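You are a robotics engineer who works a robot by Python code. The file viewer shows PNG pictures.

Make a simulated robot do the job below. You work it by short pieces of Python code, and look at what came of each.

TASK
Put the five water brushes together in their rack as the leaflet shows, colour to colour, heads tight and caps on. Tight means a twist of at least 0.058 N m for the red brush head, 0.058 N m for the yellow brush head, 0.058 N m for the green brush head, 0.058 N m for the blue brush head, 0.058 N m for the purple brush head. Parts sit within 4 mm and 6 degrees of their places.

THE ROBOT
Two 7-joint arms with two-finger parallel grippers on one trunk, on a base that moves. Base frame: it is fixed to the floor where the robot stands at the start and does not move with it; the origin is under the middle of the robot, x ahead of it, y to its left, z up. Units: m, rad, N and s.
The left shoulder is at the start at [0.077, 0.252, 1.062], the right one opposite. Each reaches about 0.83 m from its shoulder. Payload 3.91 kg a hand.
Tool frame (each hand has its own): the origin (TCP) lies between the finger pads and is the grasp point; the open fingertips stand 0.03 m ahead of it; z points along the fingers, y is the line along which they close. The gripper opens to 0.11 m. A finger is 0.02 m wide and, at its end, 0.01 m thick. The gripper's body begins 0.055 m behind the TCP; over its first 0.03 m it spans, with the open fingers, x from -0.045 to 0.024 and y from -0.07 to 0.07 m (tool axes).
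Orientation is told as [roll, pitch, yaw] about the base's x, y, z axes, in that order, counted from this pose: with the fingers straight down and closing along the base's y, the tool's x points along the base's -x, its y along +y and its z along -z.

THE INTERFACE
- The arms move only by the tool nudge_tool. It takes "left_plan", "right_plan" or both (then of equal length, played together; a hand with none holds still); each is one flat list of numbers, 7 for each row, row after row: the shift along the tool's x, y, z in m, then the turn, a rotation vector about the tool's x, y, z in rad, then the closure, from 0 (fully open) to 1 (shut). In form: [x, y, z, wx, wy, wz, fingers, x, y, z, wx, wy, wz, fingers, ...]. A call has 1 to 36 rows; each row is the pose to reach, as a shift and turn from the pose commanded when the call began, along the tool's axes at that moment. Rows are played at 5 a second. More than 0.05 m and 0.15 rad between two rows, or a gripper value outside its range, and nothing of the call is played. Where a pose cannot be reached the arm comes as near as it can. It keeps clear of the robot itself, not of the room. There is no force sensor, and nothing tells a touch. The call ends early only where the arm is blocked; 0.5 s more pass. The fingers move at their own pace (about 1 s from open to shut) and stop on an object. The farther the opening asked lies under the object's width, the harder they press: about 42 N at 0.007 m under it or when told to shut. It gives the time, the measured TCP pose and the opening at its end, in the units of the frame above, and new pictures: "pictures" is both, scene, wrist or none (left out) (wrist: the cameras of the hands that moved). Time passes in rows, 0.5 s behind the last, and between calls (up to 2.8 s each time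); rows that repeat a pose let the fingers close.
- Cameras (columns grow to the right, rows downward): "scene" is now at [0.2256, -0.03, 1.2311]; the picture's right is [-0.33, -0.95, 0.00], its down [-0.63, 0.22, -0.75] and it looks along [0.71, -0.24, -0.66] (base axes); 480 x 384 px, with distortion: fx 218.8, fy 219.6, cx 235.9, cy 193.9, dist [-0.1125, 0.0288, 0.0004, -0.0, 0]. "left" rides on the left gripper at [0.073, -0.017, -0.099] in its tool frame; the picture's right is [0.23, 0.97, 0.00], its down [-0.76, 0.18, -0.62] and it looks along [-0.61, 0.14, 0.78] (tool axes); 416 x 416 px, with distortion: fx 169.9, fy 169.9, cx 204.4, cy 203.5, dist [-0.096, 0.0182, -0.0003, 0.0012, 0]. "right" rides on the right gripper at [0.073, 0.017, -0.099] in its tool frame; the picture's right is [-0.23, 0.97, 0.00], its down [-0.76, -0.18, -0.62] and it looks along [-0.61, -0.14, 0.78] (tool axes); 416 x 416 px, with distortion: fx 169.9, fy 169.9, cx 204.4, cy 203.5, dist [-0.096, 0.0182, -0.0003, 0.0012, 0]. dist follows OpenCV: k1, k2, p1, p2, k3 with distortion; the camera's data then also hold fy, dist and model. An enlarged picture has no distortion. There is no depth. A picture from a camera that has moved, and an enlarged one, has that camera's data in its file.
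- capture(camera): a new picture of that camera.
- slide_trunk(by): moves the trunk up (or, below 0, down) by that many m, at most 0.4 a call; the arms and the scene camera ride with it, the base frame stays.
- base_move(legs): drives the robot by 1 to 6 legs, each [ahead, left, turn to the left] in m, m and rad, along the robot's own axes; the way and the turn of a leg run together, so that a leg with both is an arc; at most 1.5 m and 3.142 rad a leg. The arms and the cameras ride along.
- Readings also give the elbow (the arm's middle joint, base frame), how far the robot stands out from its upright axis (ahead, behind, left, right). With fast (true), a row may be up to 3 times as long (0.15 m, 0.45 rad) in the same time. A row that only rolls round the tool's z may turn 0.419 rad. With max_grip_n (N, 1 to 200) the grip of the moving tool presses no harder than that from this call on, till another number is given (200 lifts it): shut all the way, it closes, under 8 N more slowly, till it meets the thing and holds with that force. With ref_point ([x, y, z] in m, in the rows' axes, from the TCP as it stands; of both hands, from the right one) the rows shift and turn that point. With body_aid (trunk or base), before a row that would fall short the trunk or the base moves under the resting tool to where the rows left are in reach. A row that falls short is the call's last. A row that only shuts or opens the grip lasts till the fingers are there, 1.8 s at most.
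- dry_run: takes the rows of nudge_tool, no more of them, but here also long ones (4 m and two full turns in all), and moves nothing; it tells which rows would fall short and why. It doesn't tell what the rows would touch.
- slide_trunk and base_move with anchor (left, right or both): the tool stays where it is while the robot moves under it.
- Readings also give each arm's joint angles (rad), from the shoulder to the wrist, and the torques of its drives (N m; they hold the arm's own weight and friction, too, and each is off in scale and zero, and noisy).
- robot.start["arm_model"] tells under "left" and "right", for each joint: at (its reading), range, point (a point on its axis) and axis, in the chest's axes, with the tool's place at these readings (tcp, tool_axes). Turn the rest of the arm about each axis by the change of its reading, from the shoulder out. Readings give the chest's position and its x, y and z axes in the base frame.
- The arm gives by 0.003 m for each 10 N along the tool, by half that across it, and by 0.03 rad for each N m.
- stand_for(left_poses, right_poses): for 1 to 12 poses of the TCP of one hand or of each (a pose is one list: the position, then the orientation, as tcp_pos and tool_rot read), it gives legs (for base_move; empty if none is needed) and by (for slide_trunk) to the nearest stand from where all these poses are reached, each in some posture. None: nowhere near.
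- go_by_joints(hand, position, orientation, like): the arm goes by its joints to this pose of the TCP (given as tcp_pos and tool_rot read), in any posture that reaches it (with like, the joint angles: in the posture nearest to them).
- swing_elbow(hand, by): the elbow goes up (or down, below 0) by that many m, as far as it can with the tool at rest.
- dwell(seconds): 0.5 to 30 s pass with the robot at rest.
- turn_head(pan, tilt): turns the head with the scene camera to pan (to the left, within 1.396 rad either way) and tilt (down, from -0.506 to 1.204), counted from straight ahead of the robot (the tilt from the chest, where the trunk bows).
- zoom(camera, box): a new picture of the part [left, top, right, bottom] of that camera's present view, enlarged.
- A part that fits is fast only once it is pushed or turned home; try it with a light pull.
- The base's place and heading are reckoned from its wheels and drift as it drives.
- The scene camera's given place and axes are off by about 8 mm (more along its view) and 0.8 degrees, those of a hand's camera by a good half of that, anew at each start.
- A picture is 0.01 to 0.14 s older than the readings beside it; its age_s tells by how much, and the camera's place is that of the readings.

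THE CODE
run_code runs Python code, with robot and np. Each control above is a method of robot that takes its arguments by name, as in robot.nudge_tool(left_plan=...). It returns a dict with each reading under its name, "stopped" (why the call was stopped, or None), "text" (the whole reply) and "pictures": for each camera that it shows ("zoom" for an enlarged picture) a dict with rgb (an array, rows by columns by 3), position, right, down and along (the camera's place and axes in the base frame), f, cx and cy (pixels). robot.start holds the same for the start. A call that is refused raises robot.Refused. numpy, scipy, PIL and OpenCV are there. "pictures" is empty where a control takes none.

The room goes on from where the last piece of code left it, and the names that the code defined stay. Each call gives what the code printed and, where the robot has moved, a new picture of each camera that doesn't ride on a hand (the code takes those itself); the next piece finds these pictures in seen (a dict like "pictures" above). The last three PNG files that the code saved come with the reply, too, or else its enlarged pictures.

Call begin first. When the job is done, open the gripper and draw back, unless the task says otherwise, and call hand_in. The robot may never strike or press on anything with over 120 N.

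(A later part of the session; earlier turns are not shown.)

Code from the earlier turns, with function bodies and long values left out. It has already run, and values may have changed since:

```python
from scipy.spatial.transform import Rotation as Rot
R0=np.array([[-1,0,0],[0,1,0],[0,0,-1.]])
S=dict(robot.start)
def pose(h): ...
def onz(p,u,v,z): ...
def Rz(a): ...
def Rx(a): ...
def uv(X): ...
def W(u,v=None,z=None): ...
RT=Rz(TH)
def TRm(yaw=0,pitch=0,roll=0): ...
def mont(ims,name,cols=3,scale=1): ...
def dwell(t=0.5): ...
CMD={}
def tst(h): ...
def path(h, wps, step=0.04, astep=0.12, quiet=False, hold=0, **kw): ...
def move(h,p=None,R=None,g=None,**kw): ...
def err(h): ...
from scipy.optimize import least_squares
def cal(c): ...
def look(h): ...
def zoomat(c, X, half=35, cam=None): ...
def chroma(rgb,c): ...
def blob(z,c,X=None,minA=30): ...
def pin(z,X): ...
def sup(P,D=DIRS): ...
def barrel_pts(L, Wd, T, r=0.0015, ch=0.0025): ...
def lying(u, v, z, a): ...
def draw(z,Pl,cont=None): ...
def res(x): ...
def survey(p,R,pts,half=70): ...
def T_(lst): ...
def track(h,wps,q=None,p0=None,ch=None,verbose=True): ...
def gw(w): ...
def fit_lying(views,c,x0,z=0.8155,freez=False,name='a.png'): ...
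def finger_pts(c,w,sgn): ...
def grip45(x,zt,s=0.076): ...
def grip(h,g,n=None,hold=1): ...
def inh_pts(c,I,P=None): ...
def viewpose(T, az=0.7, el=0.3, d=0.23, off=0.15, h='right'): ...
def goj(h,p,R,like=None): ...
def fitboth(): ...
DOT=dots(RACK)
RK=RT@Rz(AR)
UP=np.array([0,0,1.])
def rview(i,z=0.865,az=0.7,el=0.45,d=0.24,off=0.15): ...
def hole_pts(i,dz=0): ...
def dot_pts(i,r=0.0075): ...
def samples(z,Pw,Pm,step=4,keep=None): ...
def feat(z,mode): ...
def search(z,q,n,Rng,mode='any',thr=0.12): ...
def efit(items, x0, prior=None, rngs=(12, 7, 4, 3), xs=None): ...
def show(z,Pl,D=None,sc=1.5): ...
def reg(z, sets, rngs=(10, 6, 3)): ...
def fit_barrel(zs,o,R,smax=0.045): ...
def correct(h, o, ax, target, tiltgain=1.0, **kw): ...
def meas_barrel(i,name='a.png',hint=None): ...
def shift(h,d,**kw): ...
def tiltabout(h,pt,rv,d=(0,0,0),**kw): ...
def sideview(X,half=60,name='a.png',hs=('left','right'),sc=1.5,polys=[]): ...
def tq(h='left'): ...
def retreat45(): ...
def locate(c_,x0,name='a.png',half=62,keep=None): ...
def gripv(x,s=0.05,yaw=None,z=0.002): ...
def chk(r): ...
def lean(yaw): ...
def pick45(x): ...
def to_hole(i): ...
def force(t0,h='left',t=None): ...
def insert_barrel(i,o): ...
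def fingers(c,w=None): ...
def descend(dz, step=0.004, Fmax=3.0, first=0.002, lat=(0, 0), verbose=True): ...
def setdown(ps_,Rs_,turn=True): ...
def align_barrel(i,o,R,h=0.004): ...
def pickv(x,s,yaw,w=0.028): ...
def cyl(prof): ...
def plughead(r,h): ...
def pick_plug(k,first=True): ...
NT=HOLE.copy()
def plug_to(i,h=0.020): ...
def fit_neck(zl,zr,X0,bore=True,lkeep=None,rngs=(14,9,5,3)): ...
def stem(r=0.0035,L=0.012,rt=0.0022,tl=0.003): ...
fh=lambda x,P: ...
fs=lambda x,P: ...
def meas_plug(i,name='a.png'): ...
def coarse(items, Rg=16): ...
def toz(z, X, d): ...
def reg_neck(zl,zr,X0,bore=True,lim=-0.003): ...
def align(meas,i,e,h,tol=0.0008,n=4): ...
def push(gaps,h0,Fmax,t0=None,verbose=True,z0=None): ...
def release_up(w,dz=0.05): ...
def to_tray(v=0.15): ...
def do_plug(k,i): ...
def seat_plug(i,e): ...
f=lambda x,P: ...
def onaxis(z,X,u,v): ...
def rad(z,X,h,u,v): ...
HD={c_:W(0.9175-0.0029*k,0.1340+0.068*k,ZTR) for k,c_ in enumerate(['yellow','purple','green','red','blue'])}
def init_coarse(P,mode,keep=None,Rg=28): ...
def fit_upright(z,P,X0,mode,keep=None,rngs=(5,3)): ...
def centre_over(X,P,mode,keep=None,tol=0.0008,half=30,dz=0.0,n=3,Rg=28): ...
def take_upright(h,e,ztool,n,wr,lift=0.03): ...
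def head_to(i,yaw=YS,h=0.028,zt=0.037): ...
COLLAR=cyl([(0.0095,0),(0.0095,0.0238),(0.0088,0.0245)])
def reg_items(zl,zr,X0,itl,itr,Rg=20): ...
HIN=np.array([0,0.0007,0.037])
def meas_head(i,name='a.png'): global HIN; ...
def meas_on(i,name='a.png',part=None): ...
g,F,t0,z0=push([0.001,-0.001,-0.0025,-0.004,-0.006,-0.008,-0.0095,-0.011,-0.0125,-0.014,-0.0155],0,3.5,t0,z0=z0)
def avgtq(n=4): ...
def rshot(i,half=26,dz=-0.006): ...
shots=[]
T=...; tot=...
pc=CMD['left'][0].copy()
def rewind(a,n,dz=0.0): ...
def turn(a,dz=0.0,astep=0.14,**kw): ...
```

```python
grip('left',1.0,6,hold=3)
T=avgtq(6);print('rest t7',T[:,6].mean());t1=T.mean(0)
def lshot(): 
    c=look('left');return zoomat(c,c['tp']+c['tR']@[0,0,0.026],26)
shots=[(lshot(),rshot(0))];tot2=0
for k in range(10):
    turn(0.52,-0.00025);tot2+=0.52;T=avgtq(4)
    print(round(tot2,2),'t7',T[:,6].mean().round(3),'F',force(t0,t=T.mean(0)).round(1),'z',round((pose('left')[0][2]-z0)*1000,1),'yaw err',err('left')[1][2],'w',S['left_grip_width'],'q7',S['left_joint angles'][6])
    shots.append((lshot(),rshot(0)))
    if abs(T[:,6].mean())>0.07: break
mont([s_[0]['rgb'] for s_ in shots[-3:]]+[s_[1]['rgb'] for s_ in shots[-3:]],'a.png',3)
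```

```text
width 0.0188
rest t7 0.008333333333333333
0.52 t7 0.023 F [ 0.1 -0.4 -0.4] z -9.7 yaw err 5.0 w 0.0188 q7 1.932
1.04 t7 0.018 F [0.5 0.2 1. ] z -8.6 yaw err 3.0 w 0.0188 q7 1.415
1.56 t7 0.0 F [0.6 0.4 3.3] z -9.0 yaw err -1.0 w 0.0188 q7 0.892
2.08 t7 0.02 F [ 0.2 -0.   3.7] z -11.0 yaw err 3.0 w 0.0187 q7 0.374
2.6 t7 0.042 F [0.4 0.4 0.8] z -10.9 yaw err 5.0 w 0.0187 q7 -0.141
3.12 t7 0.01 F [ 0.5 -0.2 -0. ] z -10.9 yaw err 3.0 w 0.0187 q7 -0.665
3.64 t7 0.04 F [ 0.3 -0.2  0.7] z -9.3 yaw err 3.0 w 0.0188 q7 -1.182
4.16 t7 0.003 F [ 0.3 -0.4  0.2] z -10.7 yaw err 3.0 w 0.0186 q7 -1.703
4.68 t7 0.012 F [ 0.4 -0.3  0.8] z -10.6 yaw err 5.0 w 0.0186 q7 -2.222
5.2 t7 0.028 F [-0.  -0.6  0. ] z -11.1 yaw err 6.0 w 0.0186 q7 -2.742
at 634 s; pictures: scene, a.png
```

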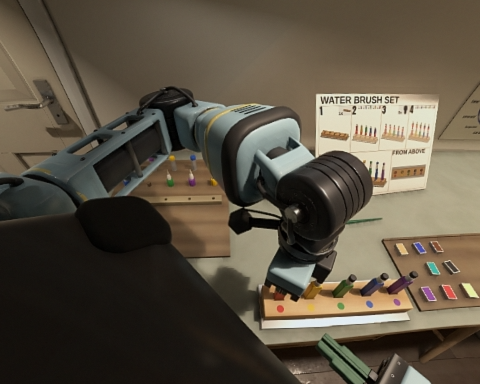

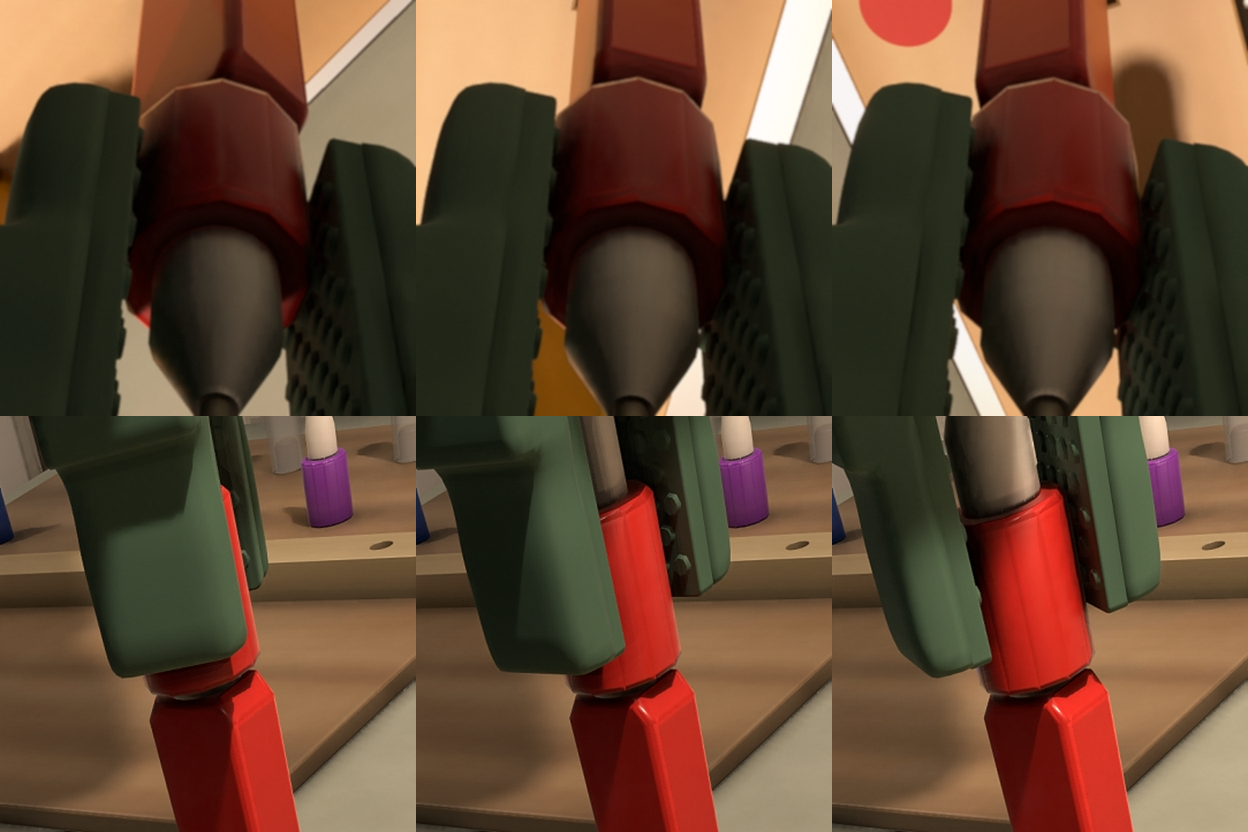

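```python
rewind(5.236,6)
T=avgtq(6);print('rest t7',T[:,6].mean())
shots=[(lshot(),rshot(0))];tot3=0
for k in range(13):
    turn(0.39,-0.00014);tot3+=0.39;T=avgtq(5)
    print(round(tot3,2),'t7',T[:,6].mean().round(3),'F',force(t0,t=T.mean(0)).round(1),'z',round((pose('left')[0][2]-z0)*1000,1),'yaw err',err('left')[1][2],'w',S['left_grip_width'],'q7',S['left_joint angles'][6])
    shots.append((lshot(),rshot(0)))
    if abs(T[:,6].mean())>0.07: break
mont([s_[0]['rgb'] for s_ in shots[-3:]]+[s_[1]['rgb'] for s_ in shots[-3:]],'a.png',3)
```

```text
width 0.0294
width 0.0192
rest t7 0.023333333333333334
0.39 t7 0.01 F [ 0.3 -0.4  0.5] z -11.3 yaw err 6.0 w 0.0192 q7 2.101
0.78 t7 0.012 F [0.8 0.8 0.7] z -10.0 yaw err 2.0 w 0.0192 q7 1.712
1.17 t7 0.012 F [ 0.1 -0.2  0.8] z -10.1 yaw err 4.0 w 0.0192 q7 1.323
1.56 t7 -0.002 F [ 0.3 -0.1  0.8] z -11.3 yaw err 1.0 w 0.0192 q7 0.929
1.95 t7 0.014 F [ 0.6 -0.3  0.3] z -11.4 yaw err 4.0 w 0.0192 q7 0.539
2.34 t7 0.002 F [ 0.4 -0.2  1.2] z -10.7 yaw err 1.0 w 0.0192 q7 0.154
2.73 t7 0.016 F [ 0.9 -0.4  0.9] z -11.2 yaw err 5.0 w 0.0192 q7 -0.234
3.12 t7 0.024 F [ 0.4 -0.2  0.5] z -11.2 yaw err -0.0 w 0.0192 q7 -0.627
3.51 t7 0.028 F [ 0.5 -0.2  0.5] z -11.3 yaw err 7.0 w 0.0192 q7 -1.012
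3.9 t7 0.006 F [ 0.5 -0.7  0.7] z -10.8 yaw err 2.0 w 0.0192 q7 -1.405
4.29 t7 0.012 F [ 0.2 -0.3  0.8] z -10.8 yaw err 2.0 w 0.0192 q7 -1.798
4.68 t7 0.03 F [ 0.3 -0.3  0.2] z -11.2 yaw err 4.0 w 0.0192 q7 -2.187
5.07 t7 0.004 F [ 0.3 -0.5  0.3] z -12.4 yaw err 1.0 w 0.0192 q7 -2.581
at 682 s; pictures: scene, a.png
```

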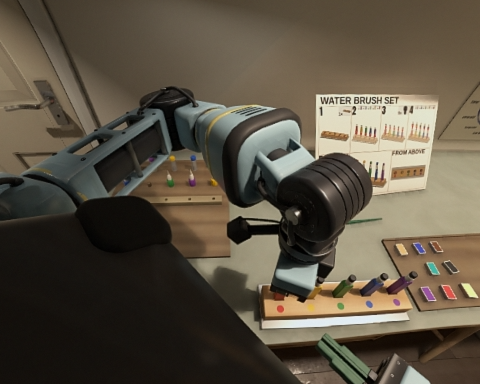

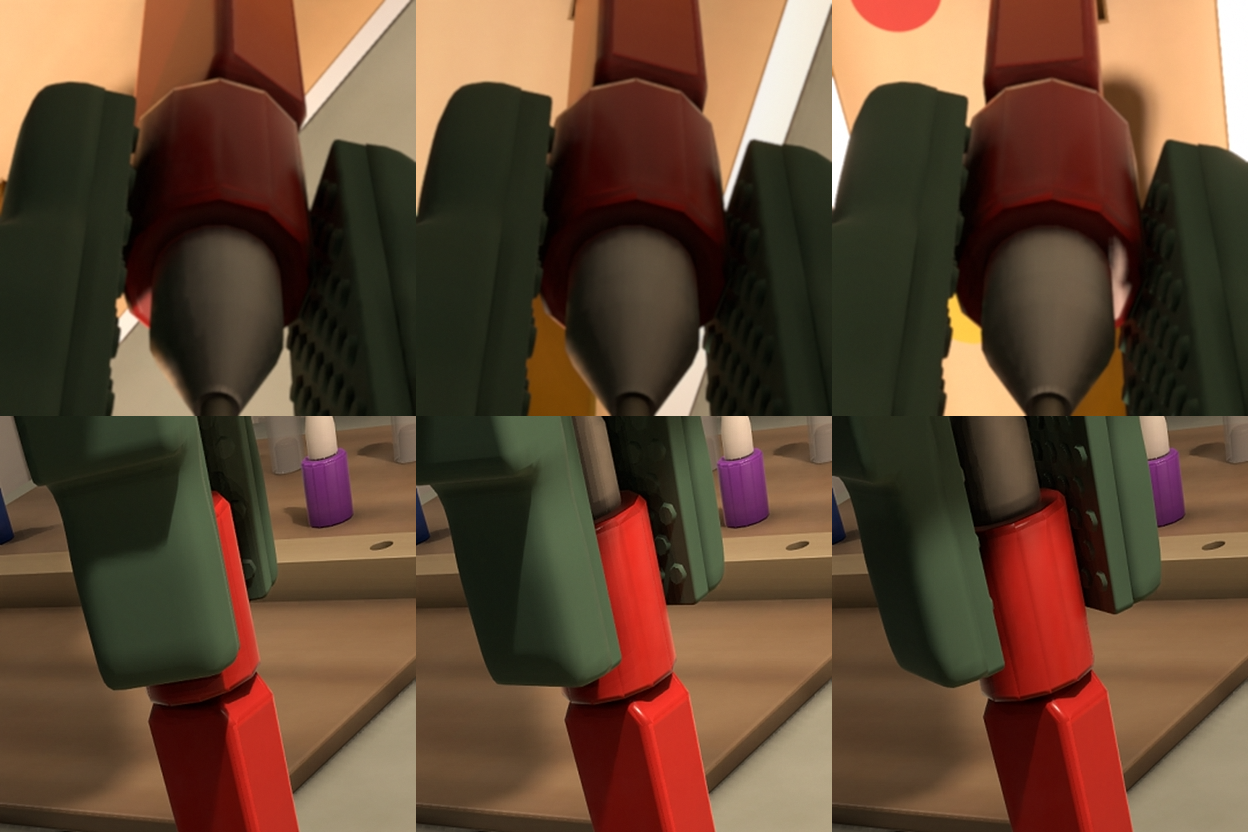

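```python
rewind(5.236,6)
T=avgtq(6);print('rest t7',T[:,6].mean())
shots=[(lshot(),rshot(0))];tot4=0
for k in range(13):
    turn(0.39,-0.0001);tot4+=0.39;T=avgtq(5)
    print(round(tot4,2),'t7',T[:,6].mean().round(3),'F',force(t0,t=T.mean(0)).round(1),'z',round((pose('left')[0][2]-z0)*1000,1),'yaw err',err('left')[1][2],'w',S['left_grip_width'],'q7',S['left_joint angles'][6])
    shots.append((lshot(),rshot(0)))
    if abs(T[:,6].mean())>0.06: break
mont([s_[0]['rgb'] for s_ in shots[-3:]]+[s_[1]['rgb'] for s_ in shots[-3:]],'a.png',3)
```

```text
width 0.0295
width 0.019
rest t7 0.01
0.39 t7 0.018 F [ 0.1 -0.3  0. ] z -12.0 yaw err 1.0 w 0.019 q7 2.265
0.78 t7 0.016 F [-0.1 -0.5  0. ] z -12.9 yaw err 2.0 w 0.019 q7 1.873
1.17 t7 0.02 F [ 0.  -0.4  0. ] z -13.0 yaw err -2.0 w 0.019 q7 1.48
1.56 t7 0.014 F [ 0.1 -0.4  0. ] z -12.1 yaw err 5.0 w 0.019 q7 1.1
1.95 t7 0.002 F [ 0.7 -0.2  0.4] z -13.8 yaw err 3.0 w 0.019 q7 0.705
2.34 t7 0.026 F [0.2 0.3 0.1] z -12.5 yaw err -1.0 w 0.019 q7 0.311
2.73 t7 0.02 F [0.8 0.1 0.7] z -12.2 yaw err 5.0 w 0.019 q7 -0.073
3.12 t7 -0.032 F [ 0.7 -0.2  0.2] z -14.5 yaw err 2.0 w 0.019 q7 -0.466
3.51 t7 -0.018 F [ 0.5 -0.1  0.9] z -13.2 yaw err 2.0 w 0.019 q7 -0.85
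3.9 t7 0.002 F [ 1.1 -0.1  0.8] z -13.6 yaw err 4.0 w 0.0189 q7 -1.243
4.29 t7 0.0 F [ 1.  -0.1  0.4] z -13.3 yaw err 1.0 w 0.0192 q7 -1.637
4.68 t7 0.016 F [1.1 0.1 1. ] z -13.6 yaw err 0.0 w 0.0183 q7 -2.023
5.07 t7 -0.048 F [ 0.4 -0.1  0.5] z -13.7 yaw err 9.0 w 0.0194 q7 -2.41
at 730 s; pictures: scene, a.png
```

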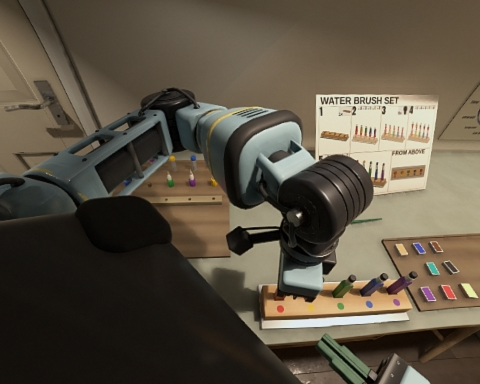

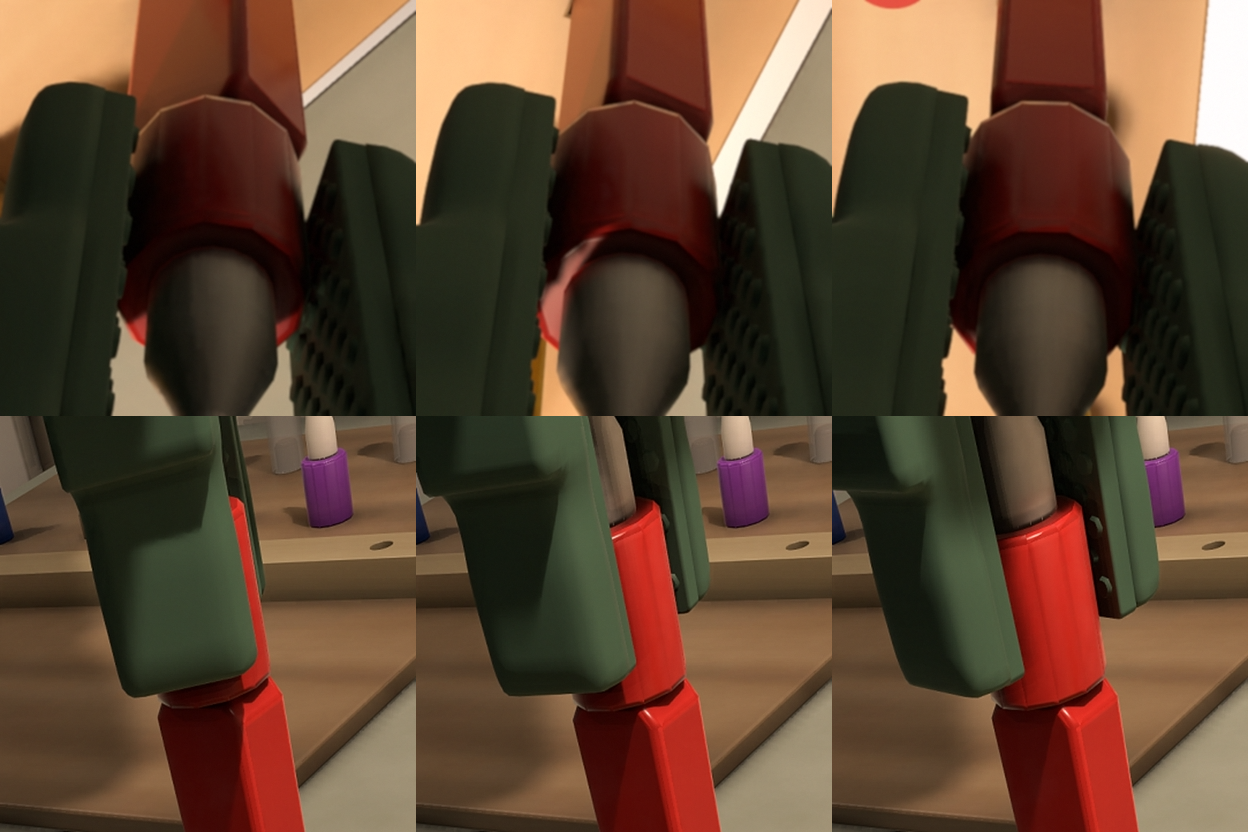

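```python
grip('left',gw(0.029));turn(-3.0,0.001,astep=0.35);dwell(0.5)
c=look('left');z=zoomat(c,c['tp']+c['tR']@[0,0,0.026],32)
X=NT[0]-UP*0.0128;X=init_coarse(COLLAR,'any',None,14)(z,X);X,m,D=fit_upright(z,COLLAR,X,'any');print('head in tool',(c['tR'].T@(X-c['tp'])*1000).round(1),RK.T@(X-NT[0])*1000,m)
im0=show(z,[COLLAR+X],D,1)
T=avgtq(8);b7=T[:,6].mean();print('open t7',b7)
grip('left',1.0,16,hold=2)
T=avgtq(6);print('closed t7',T[:,6].mean())
shots=[lshot()];a=0
for k in range(10):
    turn(0.05,0);a+=0.05;T=avgtq(4)
    print(round(a,2),'t7',(T[:,6]-b7).round(2),(T[:,6].mean()-b7).round(3),'F',force(t0,t=T.mean(0)).round(1),'yaw err',err('left')[1][2],'w',S['left_grip_width'],'q7',S['left_joint angles'][6])
    shots.append(lshot())
    if T[:,6].mean()-b7<-0.12: break
mont([im0,shots[0]['rgb'],shots[-1]['rgb']],'a.png',3)
```

```text
width 0.0292
head in tool [-0.1 -0.8 35.8] [ -1.1071   0.2531 -12.8   ] 1.1120723631306706
open t7 -0.0037500000000000007
width 0.0189
closed t7 0.028333333333333332
0.05 t7 [ 0.    0.01 -0.03  0.04] 0.009 F [ 0.5 -0.6  0. ] yaw err 0.0 w 0.0189 q7 0.531
0.1 t7 [-0.1  -0.03 -0.04 -0.06] -0.054 F [ 1.2 -0.1  0.4] yaw err 1.0 w 0.0189 q7 0.482
0.15 t7 [-0.05 -0.09 -0.07  0.  ] -0.049 F [ 0.7 -0.4  0.3] yaw err -0.0 w 0.0186 q7 0.431
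0.2 t7 [-0.08 -0.04  0.02 -0.05] -0.034 F [2.3 0.  0.7] yaw err 2.0 w 0.0185 q7 0.387
0.25 t7 [-0.09  0.05 -0.01  0.01] -0.006 F [ 1.1 -0.3  0.4] yaw err 3.0 w 0.0184 q7 0.337
0.3 t7 [-0.08 -0.01 -0.03 -0.06] -0.041 F [ 1.1  0.  -0.1] yaw err 3.0 w 0.0183 q7 0.288
0.35 t7 [-0.1  -0.03 -0.05 -0.01] -0.044 F [ 2.4 -0.   0.7] yaw err 5.0 w 0.0182 q7 0.237
0.4 t7 [-0.06 -0.09 -0.04 -0.01] -0.046 F [ 0.6 -0.4  0.1] yaw err 5.0 w 0.0182 q7 0.187
0.45 t7 [-0.06 -0.09 -0.1  -0.08] -0.079 F [ 0.5 -0.3  0.3] yaw err 5.0 w 0.0182 q7 0.136
0.5 t7 [-0.1  -0.02 -0.03 -0.06] -0.049 F [ 2.8 -0.   1.2] yaw err 5.0 w 0.0182 q7 0.093
at 761 s; pictures: scene, a.png
```

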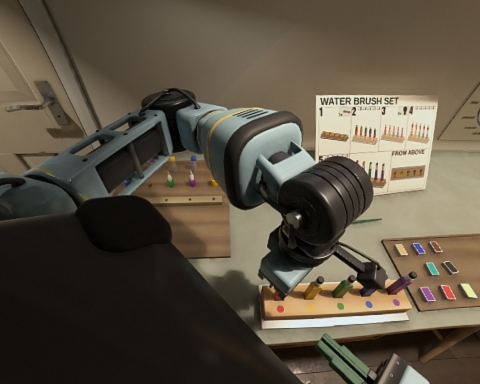

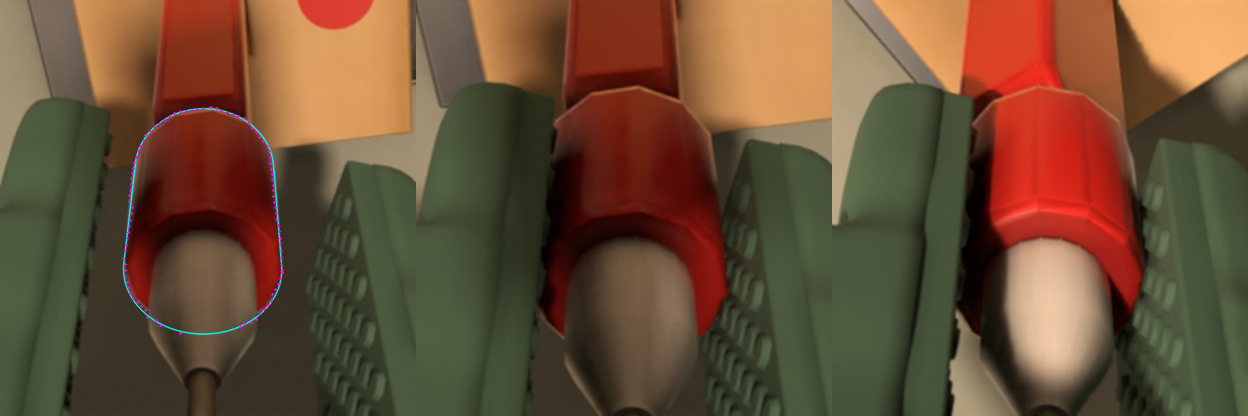

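```python
def rack_shift(i):
    cr=look('right');z=zoomat(cr,DOT[i],36);return reg(z,[(dot_pts(i,0.007),'any',None)])[0].round(1)
print(rack_shift(0),rack_shift(2))
shots=[lshot()]
for k in range(8):
    turn(0.08,0);a+=0.08;T=avgtq(6)
    print(round(a,2),'t7',(T[:,6]-b7).round(2),(T[:,6].mean()-b7).round(3),'F',force(t0,t=T.mean(0)).round(1),'yaw err',err('left')[1][2],'w',S['left_grip_width'],'q7',S['left_joint angles'][6])
    shots.append(lshot())
    if T[:,6].mean()-b7<-0.115: break
print(rack_shift(0),rack_shift(2))
mont([s_['rgb'][40:300] for s_ in shots],'a.png',3)
```

```text
[-0.2  0.8] [-0.7  0.6]
0.58 t7 [-0.19 -0.07 -0.05 -0.05 -0.01 -0.04] -0.065 F [ 0.9 -0.2  0.6] yaw err 8.0 w 0.0182 q7 0.014
0.66 t7 [-0.15 -0.06 -0.07 -0.04 -0.07 -0.07] -0.073 F [ 1.1 -0.1  0.9] yaw err 2.0 w 0.0182 q7 -0.072
0.74 t7 [-0.23 -0.07 -0.06 -0.08 -0.04 -0.06] -0.086 F [ 1.  -1.5  0.6] yaw err 3.0 w 0.0181 q7 -0.15
0.82 t7 [-0.02 -0.03 -0.07 -0.09 -0.07 -0.03] -0.048 F [ 0.7 -1.  -0.9] yaw err -0.0 w 0.0181 q7 -0.236
0.9 t7 [-0.12 -0.02 -0.06 -0.06 -0.02 -0.05] -0.051 F [ 0.4 -0.4 -0.7] yaw err 3.0 w 0.0181 q7 -0.316
0.98 t7 [-0.12 -0.08 -0.11 -0.09 -0.01 -0.07] -0.076 F [ 1.9 -0.9  1.2] yaw err 3.0 w 0.0181 q7 -0.387
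1.06 t7 [-0.11 -0.08 -0.06 -0.07 -0.01 -0.07] -0.063 F [ 1.3 -0.2  1.6] yaw err 5.0 w 0.0181 q7 -0.473
1.14 t7 [-0.17 -0.16 -0.08 -0.1  -0.07 -0.03] -0.098 F [ 0.8 -0.2  0.5] yaw err 3.0 w 0.0181 q7 -0.555
[-0.3  0.6] [-0.8  0.5]
at 787 s; pictures: scene, a.png
```

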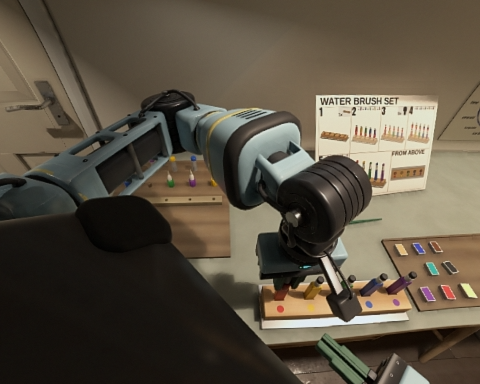

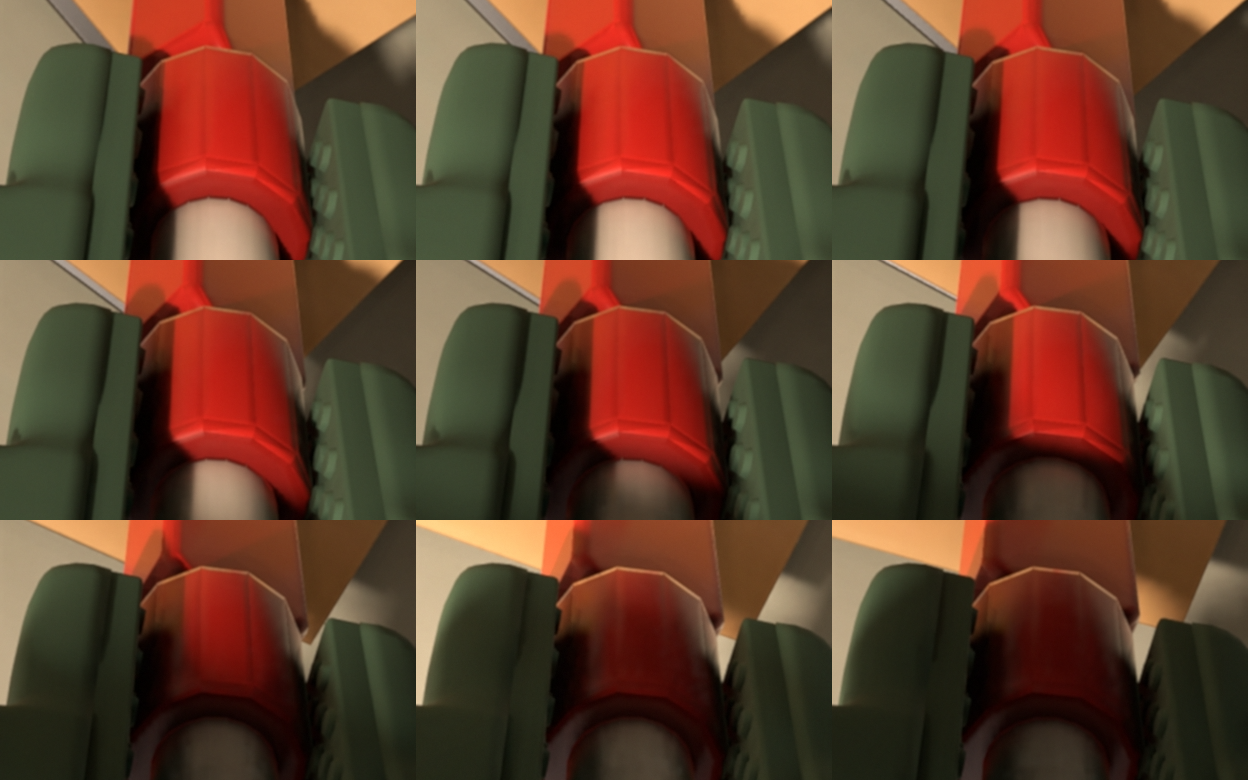

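```python
grip('left',gw(0.029));turn(-2.0,0,astep=0.35)
L=[]
for k in range(12):
    turn(0.08,0);L.append(tq()[6])
print('free first readings',np.round(L,2),np.mean(L),np.std(L))
grip('left',1.0,9,hold=3)
shots=[lshot()];L=[]
for k in range(8):
    turn(0.08,0);L.append(tq()[6]);shots.append(lshot())
print('9 N',np.round(L,2),S['left_grip_width'])
mont([s_['rgb'][40:300] for s_ in shots],'a.png',3)
```

```text
width 0.029
free first readings [-0.06 -0.04  0.04  0.   -0.07 -0.04  0.01 -0.09  0.07 -0.05 -0.05  0.02] -0.021666666666666664 0.046696419087073004
width 0.019
9 N [-0.05 -0.04 -0.08 -0.06 -0.13 -0.13 -0.12 -0.07] 0.0193
at 802 s; pictures: scene, a.png
```

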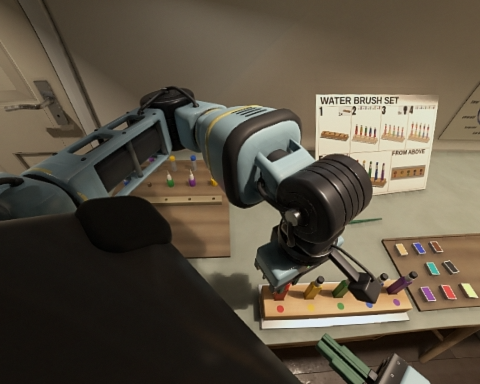

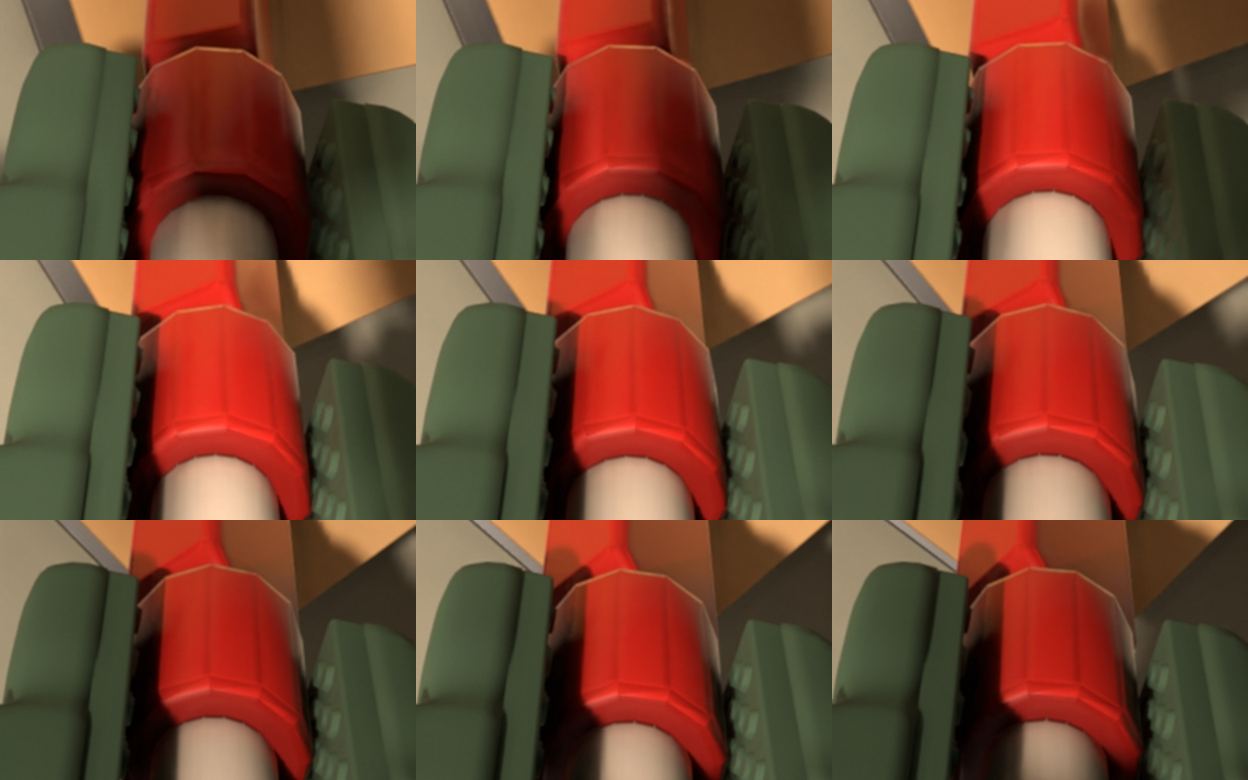

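```python
release_up(0.030,0.075)
d0=show(rshot(0,40,0.005),[])
def pick_head(c_):
    global HIN
    Rg=TRm(1.57,0);X=HD[c_]
    p=CMD['left'][0].copy();p[2]=1.03
    y0=Rot.from_matrix(RT.T@CMD['left'][1]@R0.T).as_euler('xyz')[2]
    q7=S['left_joint angles'][6];y0=y0+2*np.pi*round((q7+0.9-y0)/(2*np.pi))
    chk(path('left',[(p,None),(W(0.64,uv(p)[1]*0.5,1.03),TRm(y0+(1.57-y0)/3,0)),(W(0.72,0.06,1.02),TRm(y0+(1.57-y0)*2/3,0)),(X+UP*0.14+W(-0.03,0,0),Rg,gw(0.032)),(X+UP*0.125,Rg),(X+UP*0.10,Rg)],quiet=True))
    X,h,e,im1=centre_over(X,COLLAR,'any',n=1,dz=0.012,half=34)
    assert np.linalg.norm(e)<0.006
    chk(path('left',[(CMD['left'][0]+e,None),(CMD['left'][0]+e-UP*0.04,None)],step=0.01,quiet=True))
    X,h,e,im2=centre_over(X,COLLAR,'any',dz=0.012,half=34,Rg=14)
    assert np.linalg.norm(e)<0.002
    take_upright(h,e,0.037,14,(0.016,0.021));HIN=np.array([0,0.0005,0.037]);return im2
def bring_head(i):
    t,Rr=head_to(i);chk(move('left',t,Rr,step=0.008));dwell(0.5)
    e,N,ims=meas_head(i,None)
    e,ims=align(meas_head,i,e,0.015,tol=0.0007)
    return e,ims
im=pick_head('yellow')
e,ims=bring_head(1)
mont([d0,im]+ims,'a.png',2,0.8)
```

```text
width 0.0302
part [0.9166 0.1332 0.8083] in tool [  3.    0.7 101.6] 0.77
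part [0.9162 0.1332 0.8083] in tool [-0.6  0.2 61.5] 0.7
part [0.9154 0.1332 0.8083] in tool [-0.9  1.2 61.6] 0.8
left uvz [0.9181 0.1342 0.8448] rpy [-0.004  0.003  1.569] w 0.0322 q [1.74, 1.236, -1.374, 1.655, -1.691, 1.456, -0.356] 
width 0.0192
pull [ 0.9 -0.9 -1.1]
left uvz [ 0.5623 -0.0769  0.9779] rpy [ 0.004  0.001 -2.881] w 0.0192 q [2.152, 0.443, -1.494, 2.054, -1.457, 1.635, 2.679] 
neck [ 0.5636 -0.0792  0.9108] (0.7, 0.66, [0.4, 1.0]) head in tool [-0.2  0.2 36.9] 0.65 offset [-1.02  1.59 29.81]
neck [ 0.5634 -0.0797  0.9108] (0.84, 0.71, [-0.1, 0.9]) head in tool [-0.4  0.4 37.4] 0.73 offset [ 0.02 -1.11 14.76]
neck [ 0.5635 -0.0791  0.9108] (0.85, 0.79, [0.4, 1.0]) head in tool [-0.2  0.5 36.9] 0.56 offset [-0.09  0.66 14.63]
at 829 s; pictures: scene, a.png
```

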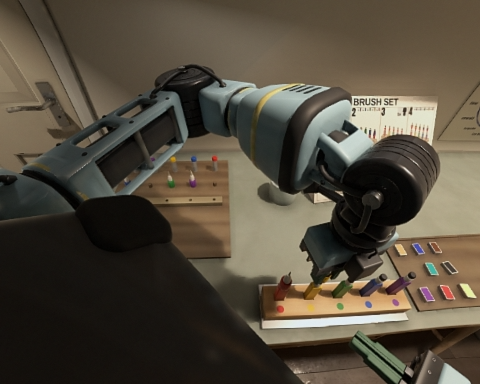

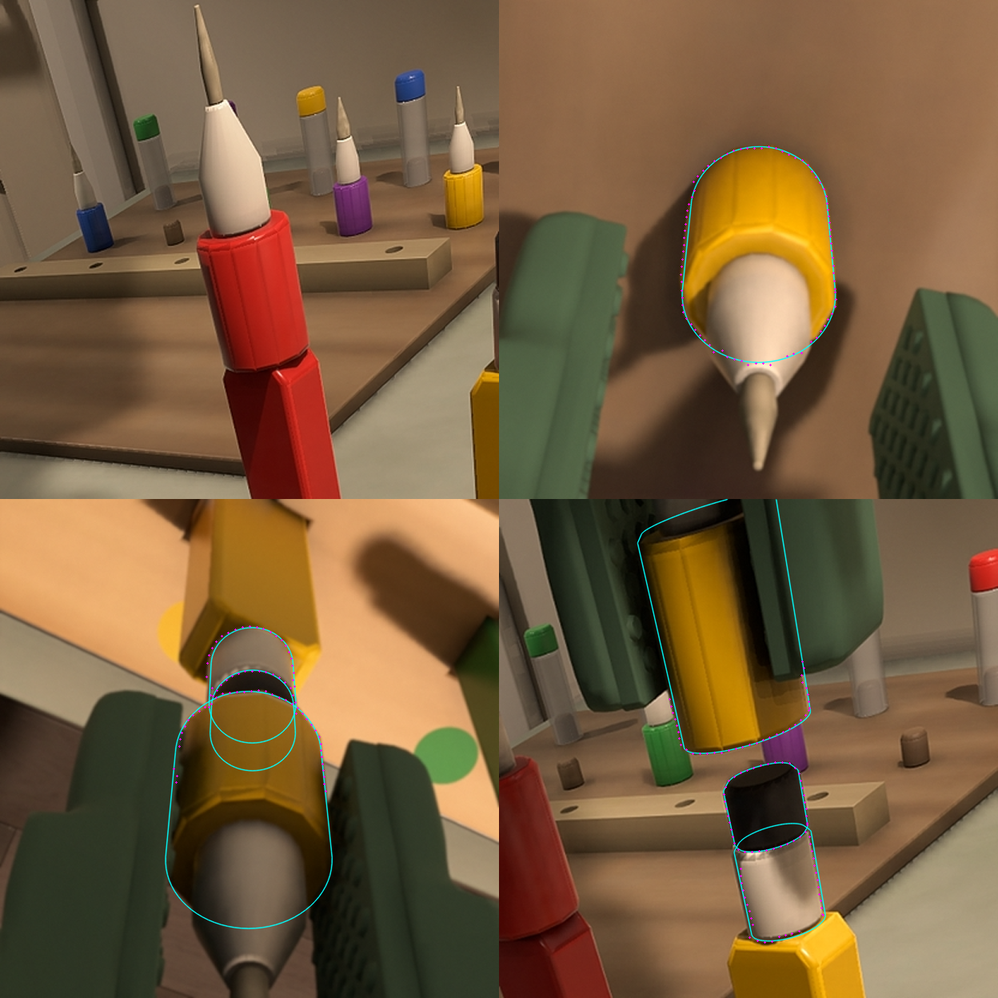

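```python
def set_head(i,e):
    z0=CMD['left'][0][2]-e[2];chk(move('left',CMD['left'][0]-e*[0.5,0.5,0]-UP*0.002,quiet=True))
    g,F,t0,z0=push([0.0105,0.008,0.005,0.002,0.0,-0.0015,-0.003,-0.005,-0.007,-0.0085,-0.010,-0.0115,-0.013],0,4,z0=z0,verbose=False);print('stop',g,F.round(1))
    for k in range(3):
        if g<-0.0075: break
        assert g<0.001,'met the plug'
        push([0.0025],0,99,t0,z0=z0,verbose=False);dwell(0.5)
        e,N,ims=meas_on(i,None)
        chk(move('left',CMD['left'][0]-np.clip(e,-0.0012,0.0012)*[1,1,0],quiet=True,hold=1))
        g,F,t0,z0=push([0.0,-0.0015,-0.003,-0.005,-0.007,-0.0085,-0.010,-0.0115,-0.013],0,4,t0,z0=z0,verbose=False);print('stop',g,F.round(1))
    assert g<-0.0075
    return t0,z0
t0,z0=set_head(1,e)
e,N,ims=meas_on(1)
```

```text
stop -0.0115 [0.9 0.1 4.8]
neck [ 0.5652 -0.0773  0.9108] (0.5, 0.83, [0.0, 2.1]) head in tool [-0.7  0.7 38.2] 0.85 offset [ -1.99  -1.19 -10.36]
at 837 s; pictures: scene, a.png
```

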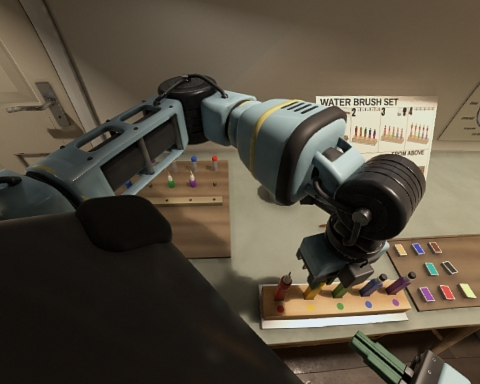

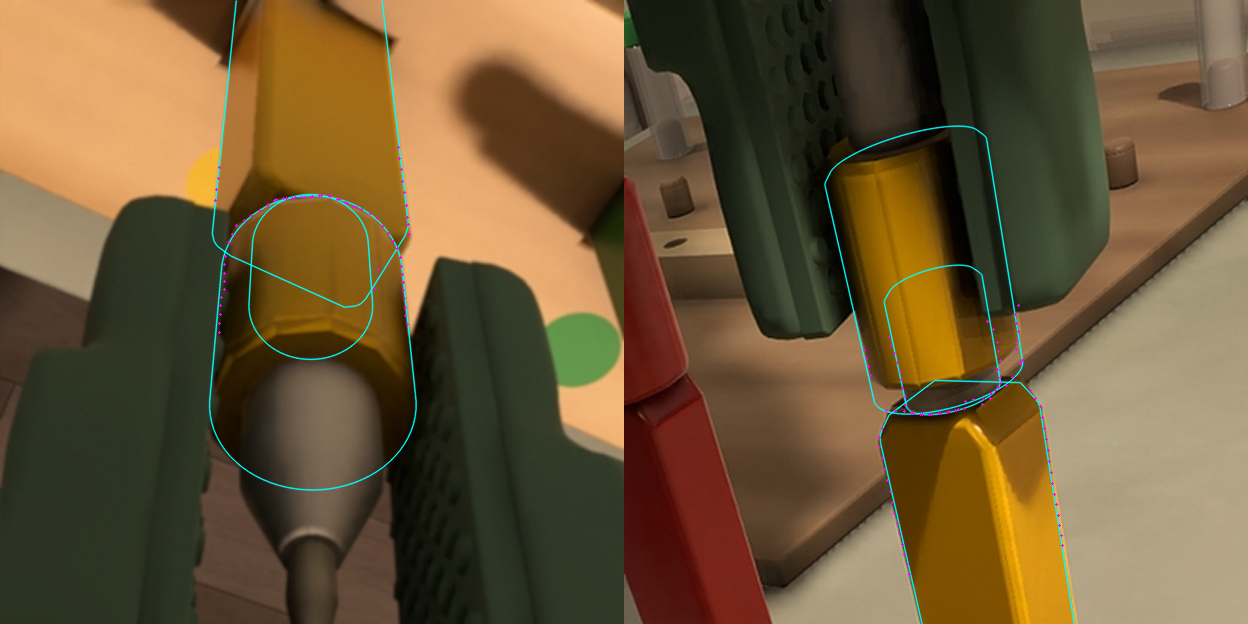

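```python
RING=cyl([(0.0095,0),(0.0095,0.02)])
def phase(zfoot=None):
    c=look('left');z=zoomat(c,c['tp']+c['tR']@[0,0,0.026],26)
    X=c['tp']+c['tR']@[0,0.0005,0.037];tw=c['tR'][:,0]
    kp=lambda Q,n:(Q[:,2]<0.001)&(Q@tw>0.002)
    X=X+coarse([(z,RING,X,'any',lambda Q,n:Q[:,2]<0.008)],22)
    Xm,n=samples(z,RING+X,RING,2,kp);e,ok=search(z,pin(z,Xm+X),n,5,'any');e=e[ok]
    P=np.array([onz(z,u,v,X[2]) for u,v in e]);P=(P-X)@c['tR'];a=np.arctan2(P[:,1],P[:,0]);r=np.hypot(P[:,0],P[:,1])
    A=np.stack([a*0+1,np.cos(a),np.sin(a),np.cos(12*a),np.sin(12*a)],1)
    s=least_squares(lambda x:(A@x-r)*1e4,np.r_[0.0095,0,0,0,0],loss='cauchy',f_scale=0.7,x_scale=1e-3).x
    return round(float(np.arctan2(s[4],s[3])/12),3),round(float(np.hypot(s[3],s[4])*1000),2),z
def stroke(total,step,dzr=0.00025,label=''):
    a=0;ph=phase();log=[(0,ph[0],ph[1])];zs=[ph[2]];n=int(round(total/step))
    for k in range(n):
        turn(step,-dzr*step);a+=step;t=tq();ph=phase();zs.append(ph[2])
        log.append((round(a,2),ph[0],ph[1],float(t[6]),round(float(force(t0)[2]),1),S['left_grip_width']))
    print(label,'q7',S['left_joint angles'][6]);[print('  ',l) for l in log];return zs
zs=stroke(5.4,0.9,label='stroke 1')
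r1=rshot(1)
rewind(5.236,11,0.001);zs=stroke(5.28,0.88,label='stroke 2');r2=rshot(1)
rewind(5.236,11);zs=stroke(5.28,0.88,label='stroke 3');r3=rshot(1)
mont([r1['rgb'],r2['rgb'],r3['rgb']],'a.png',3)
```

```text
stroke 1 q7 -2.709
   (0, -0.048, 0.12)
   (0.9, -0.065, 0.14, -0.01, 6.7, 0.0192)
   (1.8, -0.031, 0.11, -0.01, 6.8, 0.0192)
   (2.7, -0.046, 0.14, -0.01, 5.7, 0.0192)
   (3.6, -0.063, 0.12, -0.02, 5.1, 0.0192)
   (4.5, -0.06, 0.11, -0.09, 7.1, 0.0192)
   (5.4, -0.046, 0.12, -0.02, 3.9, 0.0192)
width 0.029
width 0.0187
stroke 2 q7 -2.763
   (0, -0.072, 0.13)
   (0.88, -0.088, 0.14, 0.02, -0.5, 0.0187)
   (1.76, -0.053, 0.12, -0.05, -1.3, 0.0187)
   (2.64, -0.071, 0.12, -0.07, -1.0, 0.0187)
   (3.52, -0.092, 0.13, 0.02, -1.5, 0.0187)
   (4.4, -0.114, 0.12, 0.02, -1.6, 0.0187)
   (5.28, -0.097, 0.11, -0.05, -0.3, 0.0183)
width 0.0291
width 0.0191
stroke 3 q7 -2.808
   (0, -0.102, 0.14)
   (0.88, -0.109, 0.14, -0.02, -1.1, 0.0191)
   (1.76, -0.094, 0.14, 0.01, -0.4, 0.0191)
   (2.64, -0.089, 0.13, -0.02, -0.5, 0.0191)
   (3.52, -0.106, 0.14, -0.1, -0.8, 0.0191)
   (4.4, -0.109, 0.12, -0.07, -0.8, 0.0191)
   (5.28, -0.103, 0.12, -0.02, -1.1, 0.0191)
at 880 s; pictures: scene, a.png
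```

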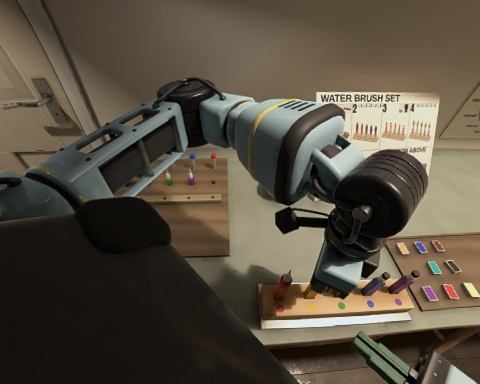

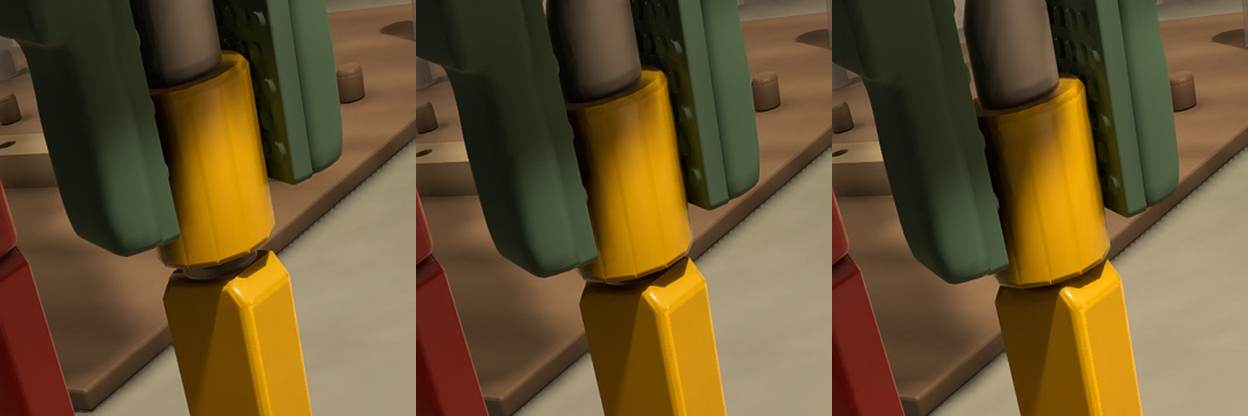

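```python
def wrap(d): return (d+np.pi/12)%(np.pi/6)-np.pi/12
def tighten(step=0.18,need=0.7):
    ph=phase()[0];a=0;sl=[];T7=[];log=[]
    while S['left_joint angles'][6]-step>-2.88:
        turn(step,-0.0002*step if sum(sl[-2:])<0.1 else 0);a+=step;t=tq()[6];p2=phase()[0];d=-wrap(p2-ph+step/2)+step/2;ph=p2
        sl.append(d);T7.append(t);log.append('%.2f:%.2f/%.2f'%(a,d,t))
        if len(sl)>=5 and sum(sl[-5:])>need: break
    print(' '.join(log));ok=len(sl)>=5 and sum(sl[-5:])>need
    print('slipping' if ok else 'not yet','last torques',np.round(T7[-6:],2),np.mean(T7[-6:]).round(3),'q7',S['left_joint angles'][6],'F',force(t0).round(1));return ok
rewind(5.4,11);ok=tighten()
mont([rshot(1)['rgb'],lshot()['rgb']],'a.png',2)
```

```text
width 0.0293
width 0.019
0.18:0.00/0.04 0.36:-0.00/-0.02 0.54:0.01/-0.02 0.72:0.00/0.09 0.90:0.01/-0.05 1.08:-0.02/0.01 1.26:-0.02/-0.04 1.44:-0.00/-0.02 1.62:0.01/-0.03 1.80:0.00/-0.06 1.98:-0.01/0.05 2.16:-0.00/-0.08 2.34:-0.02/-0.03 2.52:0.02/-0.09 2.70:-0.02/-0.06 2.88:-0.00/0.00 3.06:0.03/-0.10 3.24:0.00/0.02 3.42:0.00/-0.09 3.60:0.00/-0.11 3.78:0.11/-0.10 3.96:0.14/-0.10 4.14:0.15/-0.10 4.32:0.16/-0.09 4.50:0.10/-0.15 4.68:0.14/-0.15 4.86:0.15/-0.11
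slipping last torques [-0.1  -0.1  -0.09 -0.15 -0.15 -0.11] -0.117 q7 -2.257 F [-0.6 -1.5 -1.1]
at 906 s; pictures: scene, a.png
```

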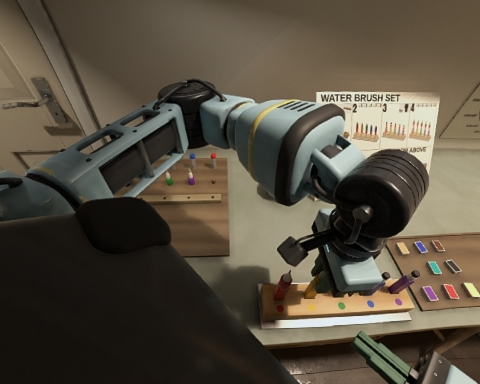

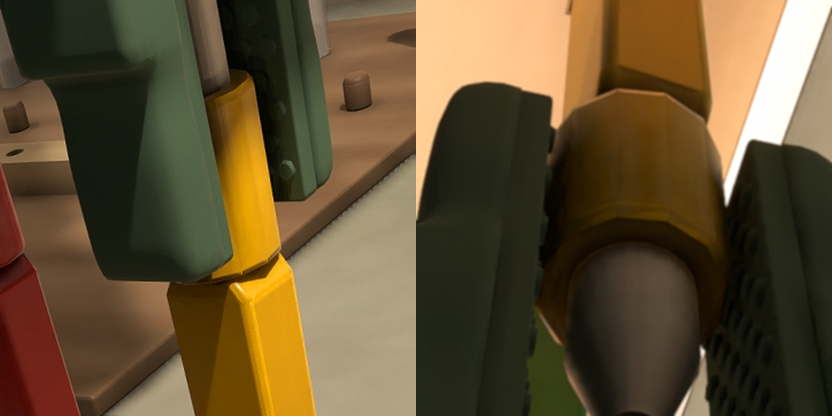

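```python
def final(n=15,steps=8,step=0.12,back=2.094):
    rewind(back,n)
    ph=phase()[0];T7=[];sl=[]
    for k in range(steps):
        turn(step,0);T7.append(tq()[6]);p2=phase()[0];sl.append(-wrap(p2-ph+step/2)+step/2);ph=p2
    print('slip',np.round(sl,2),'head turned',round(steps*step-sum(sl),2),'t7',np.round(T7,2),np.mean(T7[2:]).round(3))
final()
release_up(0.030,0.075)
d0=show(rshot(1,40,0.005),[]);print(rack_shift(1))
im=pick_head('green')
e,ims=bring_head(2)
mont([d0,im]+ims,'a.png',2,0.7)
```

```text
width 0.0291
width 0.0181
slip [0.02 0.01 0.04 0.01 0.05 0.08 0.08 0.13] head turned 0.54 t7 [-0.12 -0.13 -0.14 -0.17 -0.15 -0.09 -0.13 -0.12] -0.133
width 0.0301
[1.  1.2]
part [0.9108 0.2686 0.8083] in tool [  4.5   0.3 100.7] 0.63
part [0.9111 0.2684 0.8083] in tool [-2.  -0.1 61. ] 0.68
part [0.9103 0.2692 0.8083] in tool [-1.4  1.4 61.9] 0.74
part [0.9111 0.2684 0.8083] in tool [ 0.1  1.1 61. ] 0.75
left uvz [0.9105 0.2693 0.8466] rpy [-0.004  0.006  1.573] w 0.032 q [1.845, 1.609, -1.515, 1.82, -1.609, 1.377, -0.553] 
width 0.019
pull [-0.2  0.1  0. ]
left uvz [ 0.5636 -0.1373  0.977 ] rpy [-0.001  0.001 -2.878] w 0.019 q [2.197, 0.3, -1.487, 1.812, -1.445, 1.66, 2.585] 
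neck [ 0.5645 -0.1372  0.9108] (0.7, 0.9, [0.9, 0.5]) head in tool [-0.4  0.2 37.9] 0.35 offset [-0.7  -0.67 28.52]
neck [ 0.5638 -0.1382  0.9108] (0.74, 0.5, [0.5, 0.3]) head in tool [-0.3  0.5 37.8] 0.29 offset [-0.57  0.08 15.3 ]
at 943 s; pictures: scene, a.png
```

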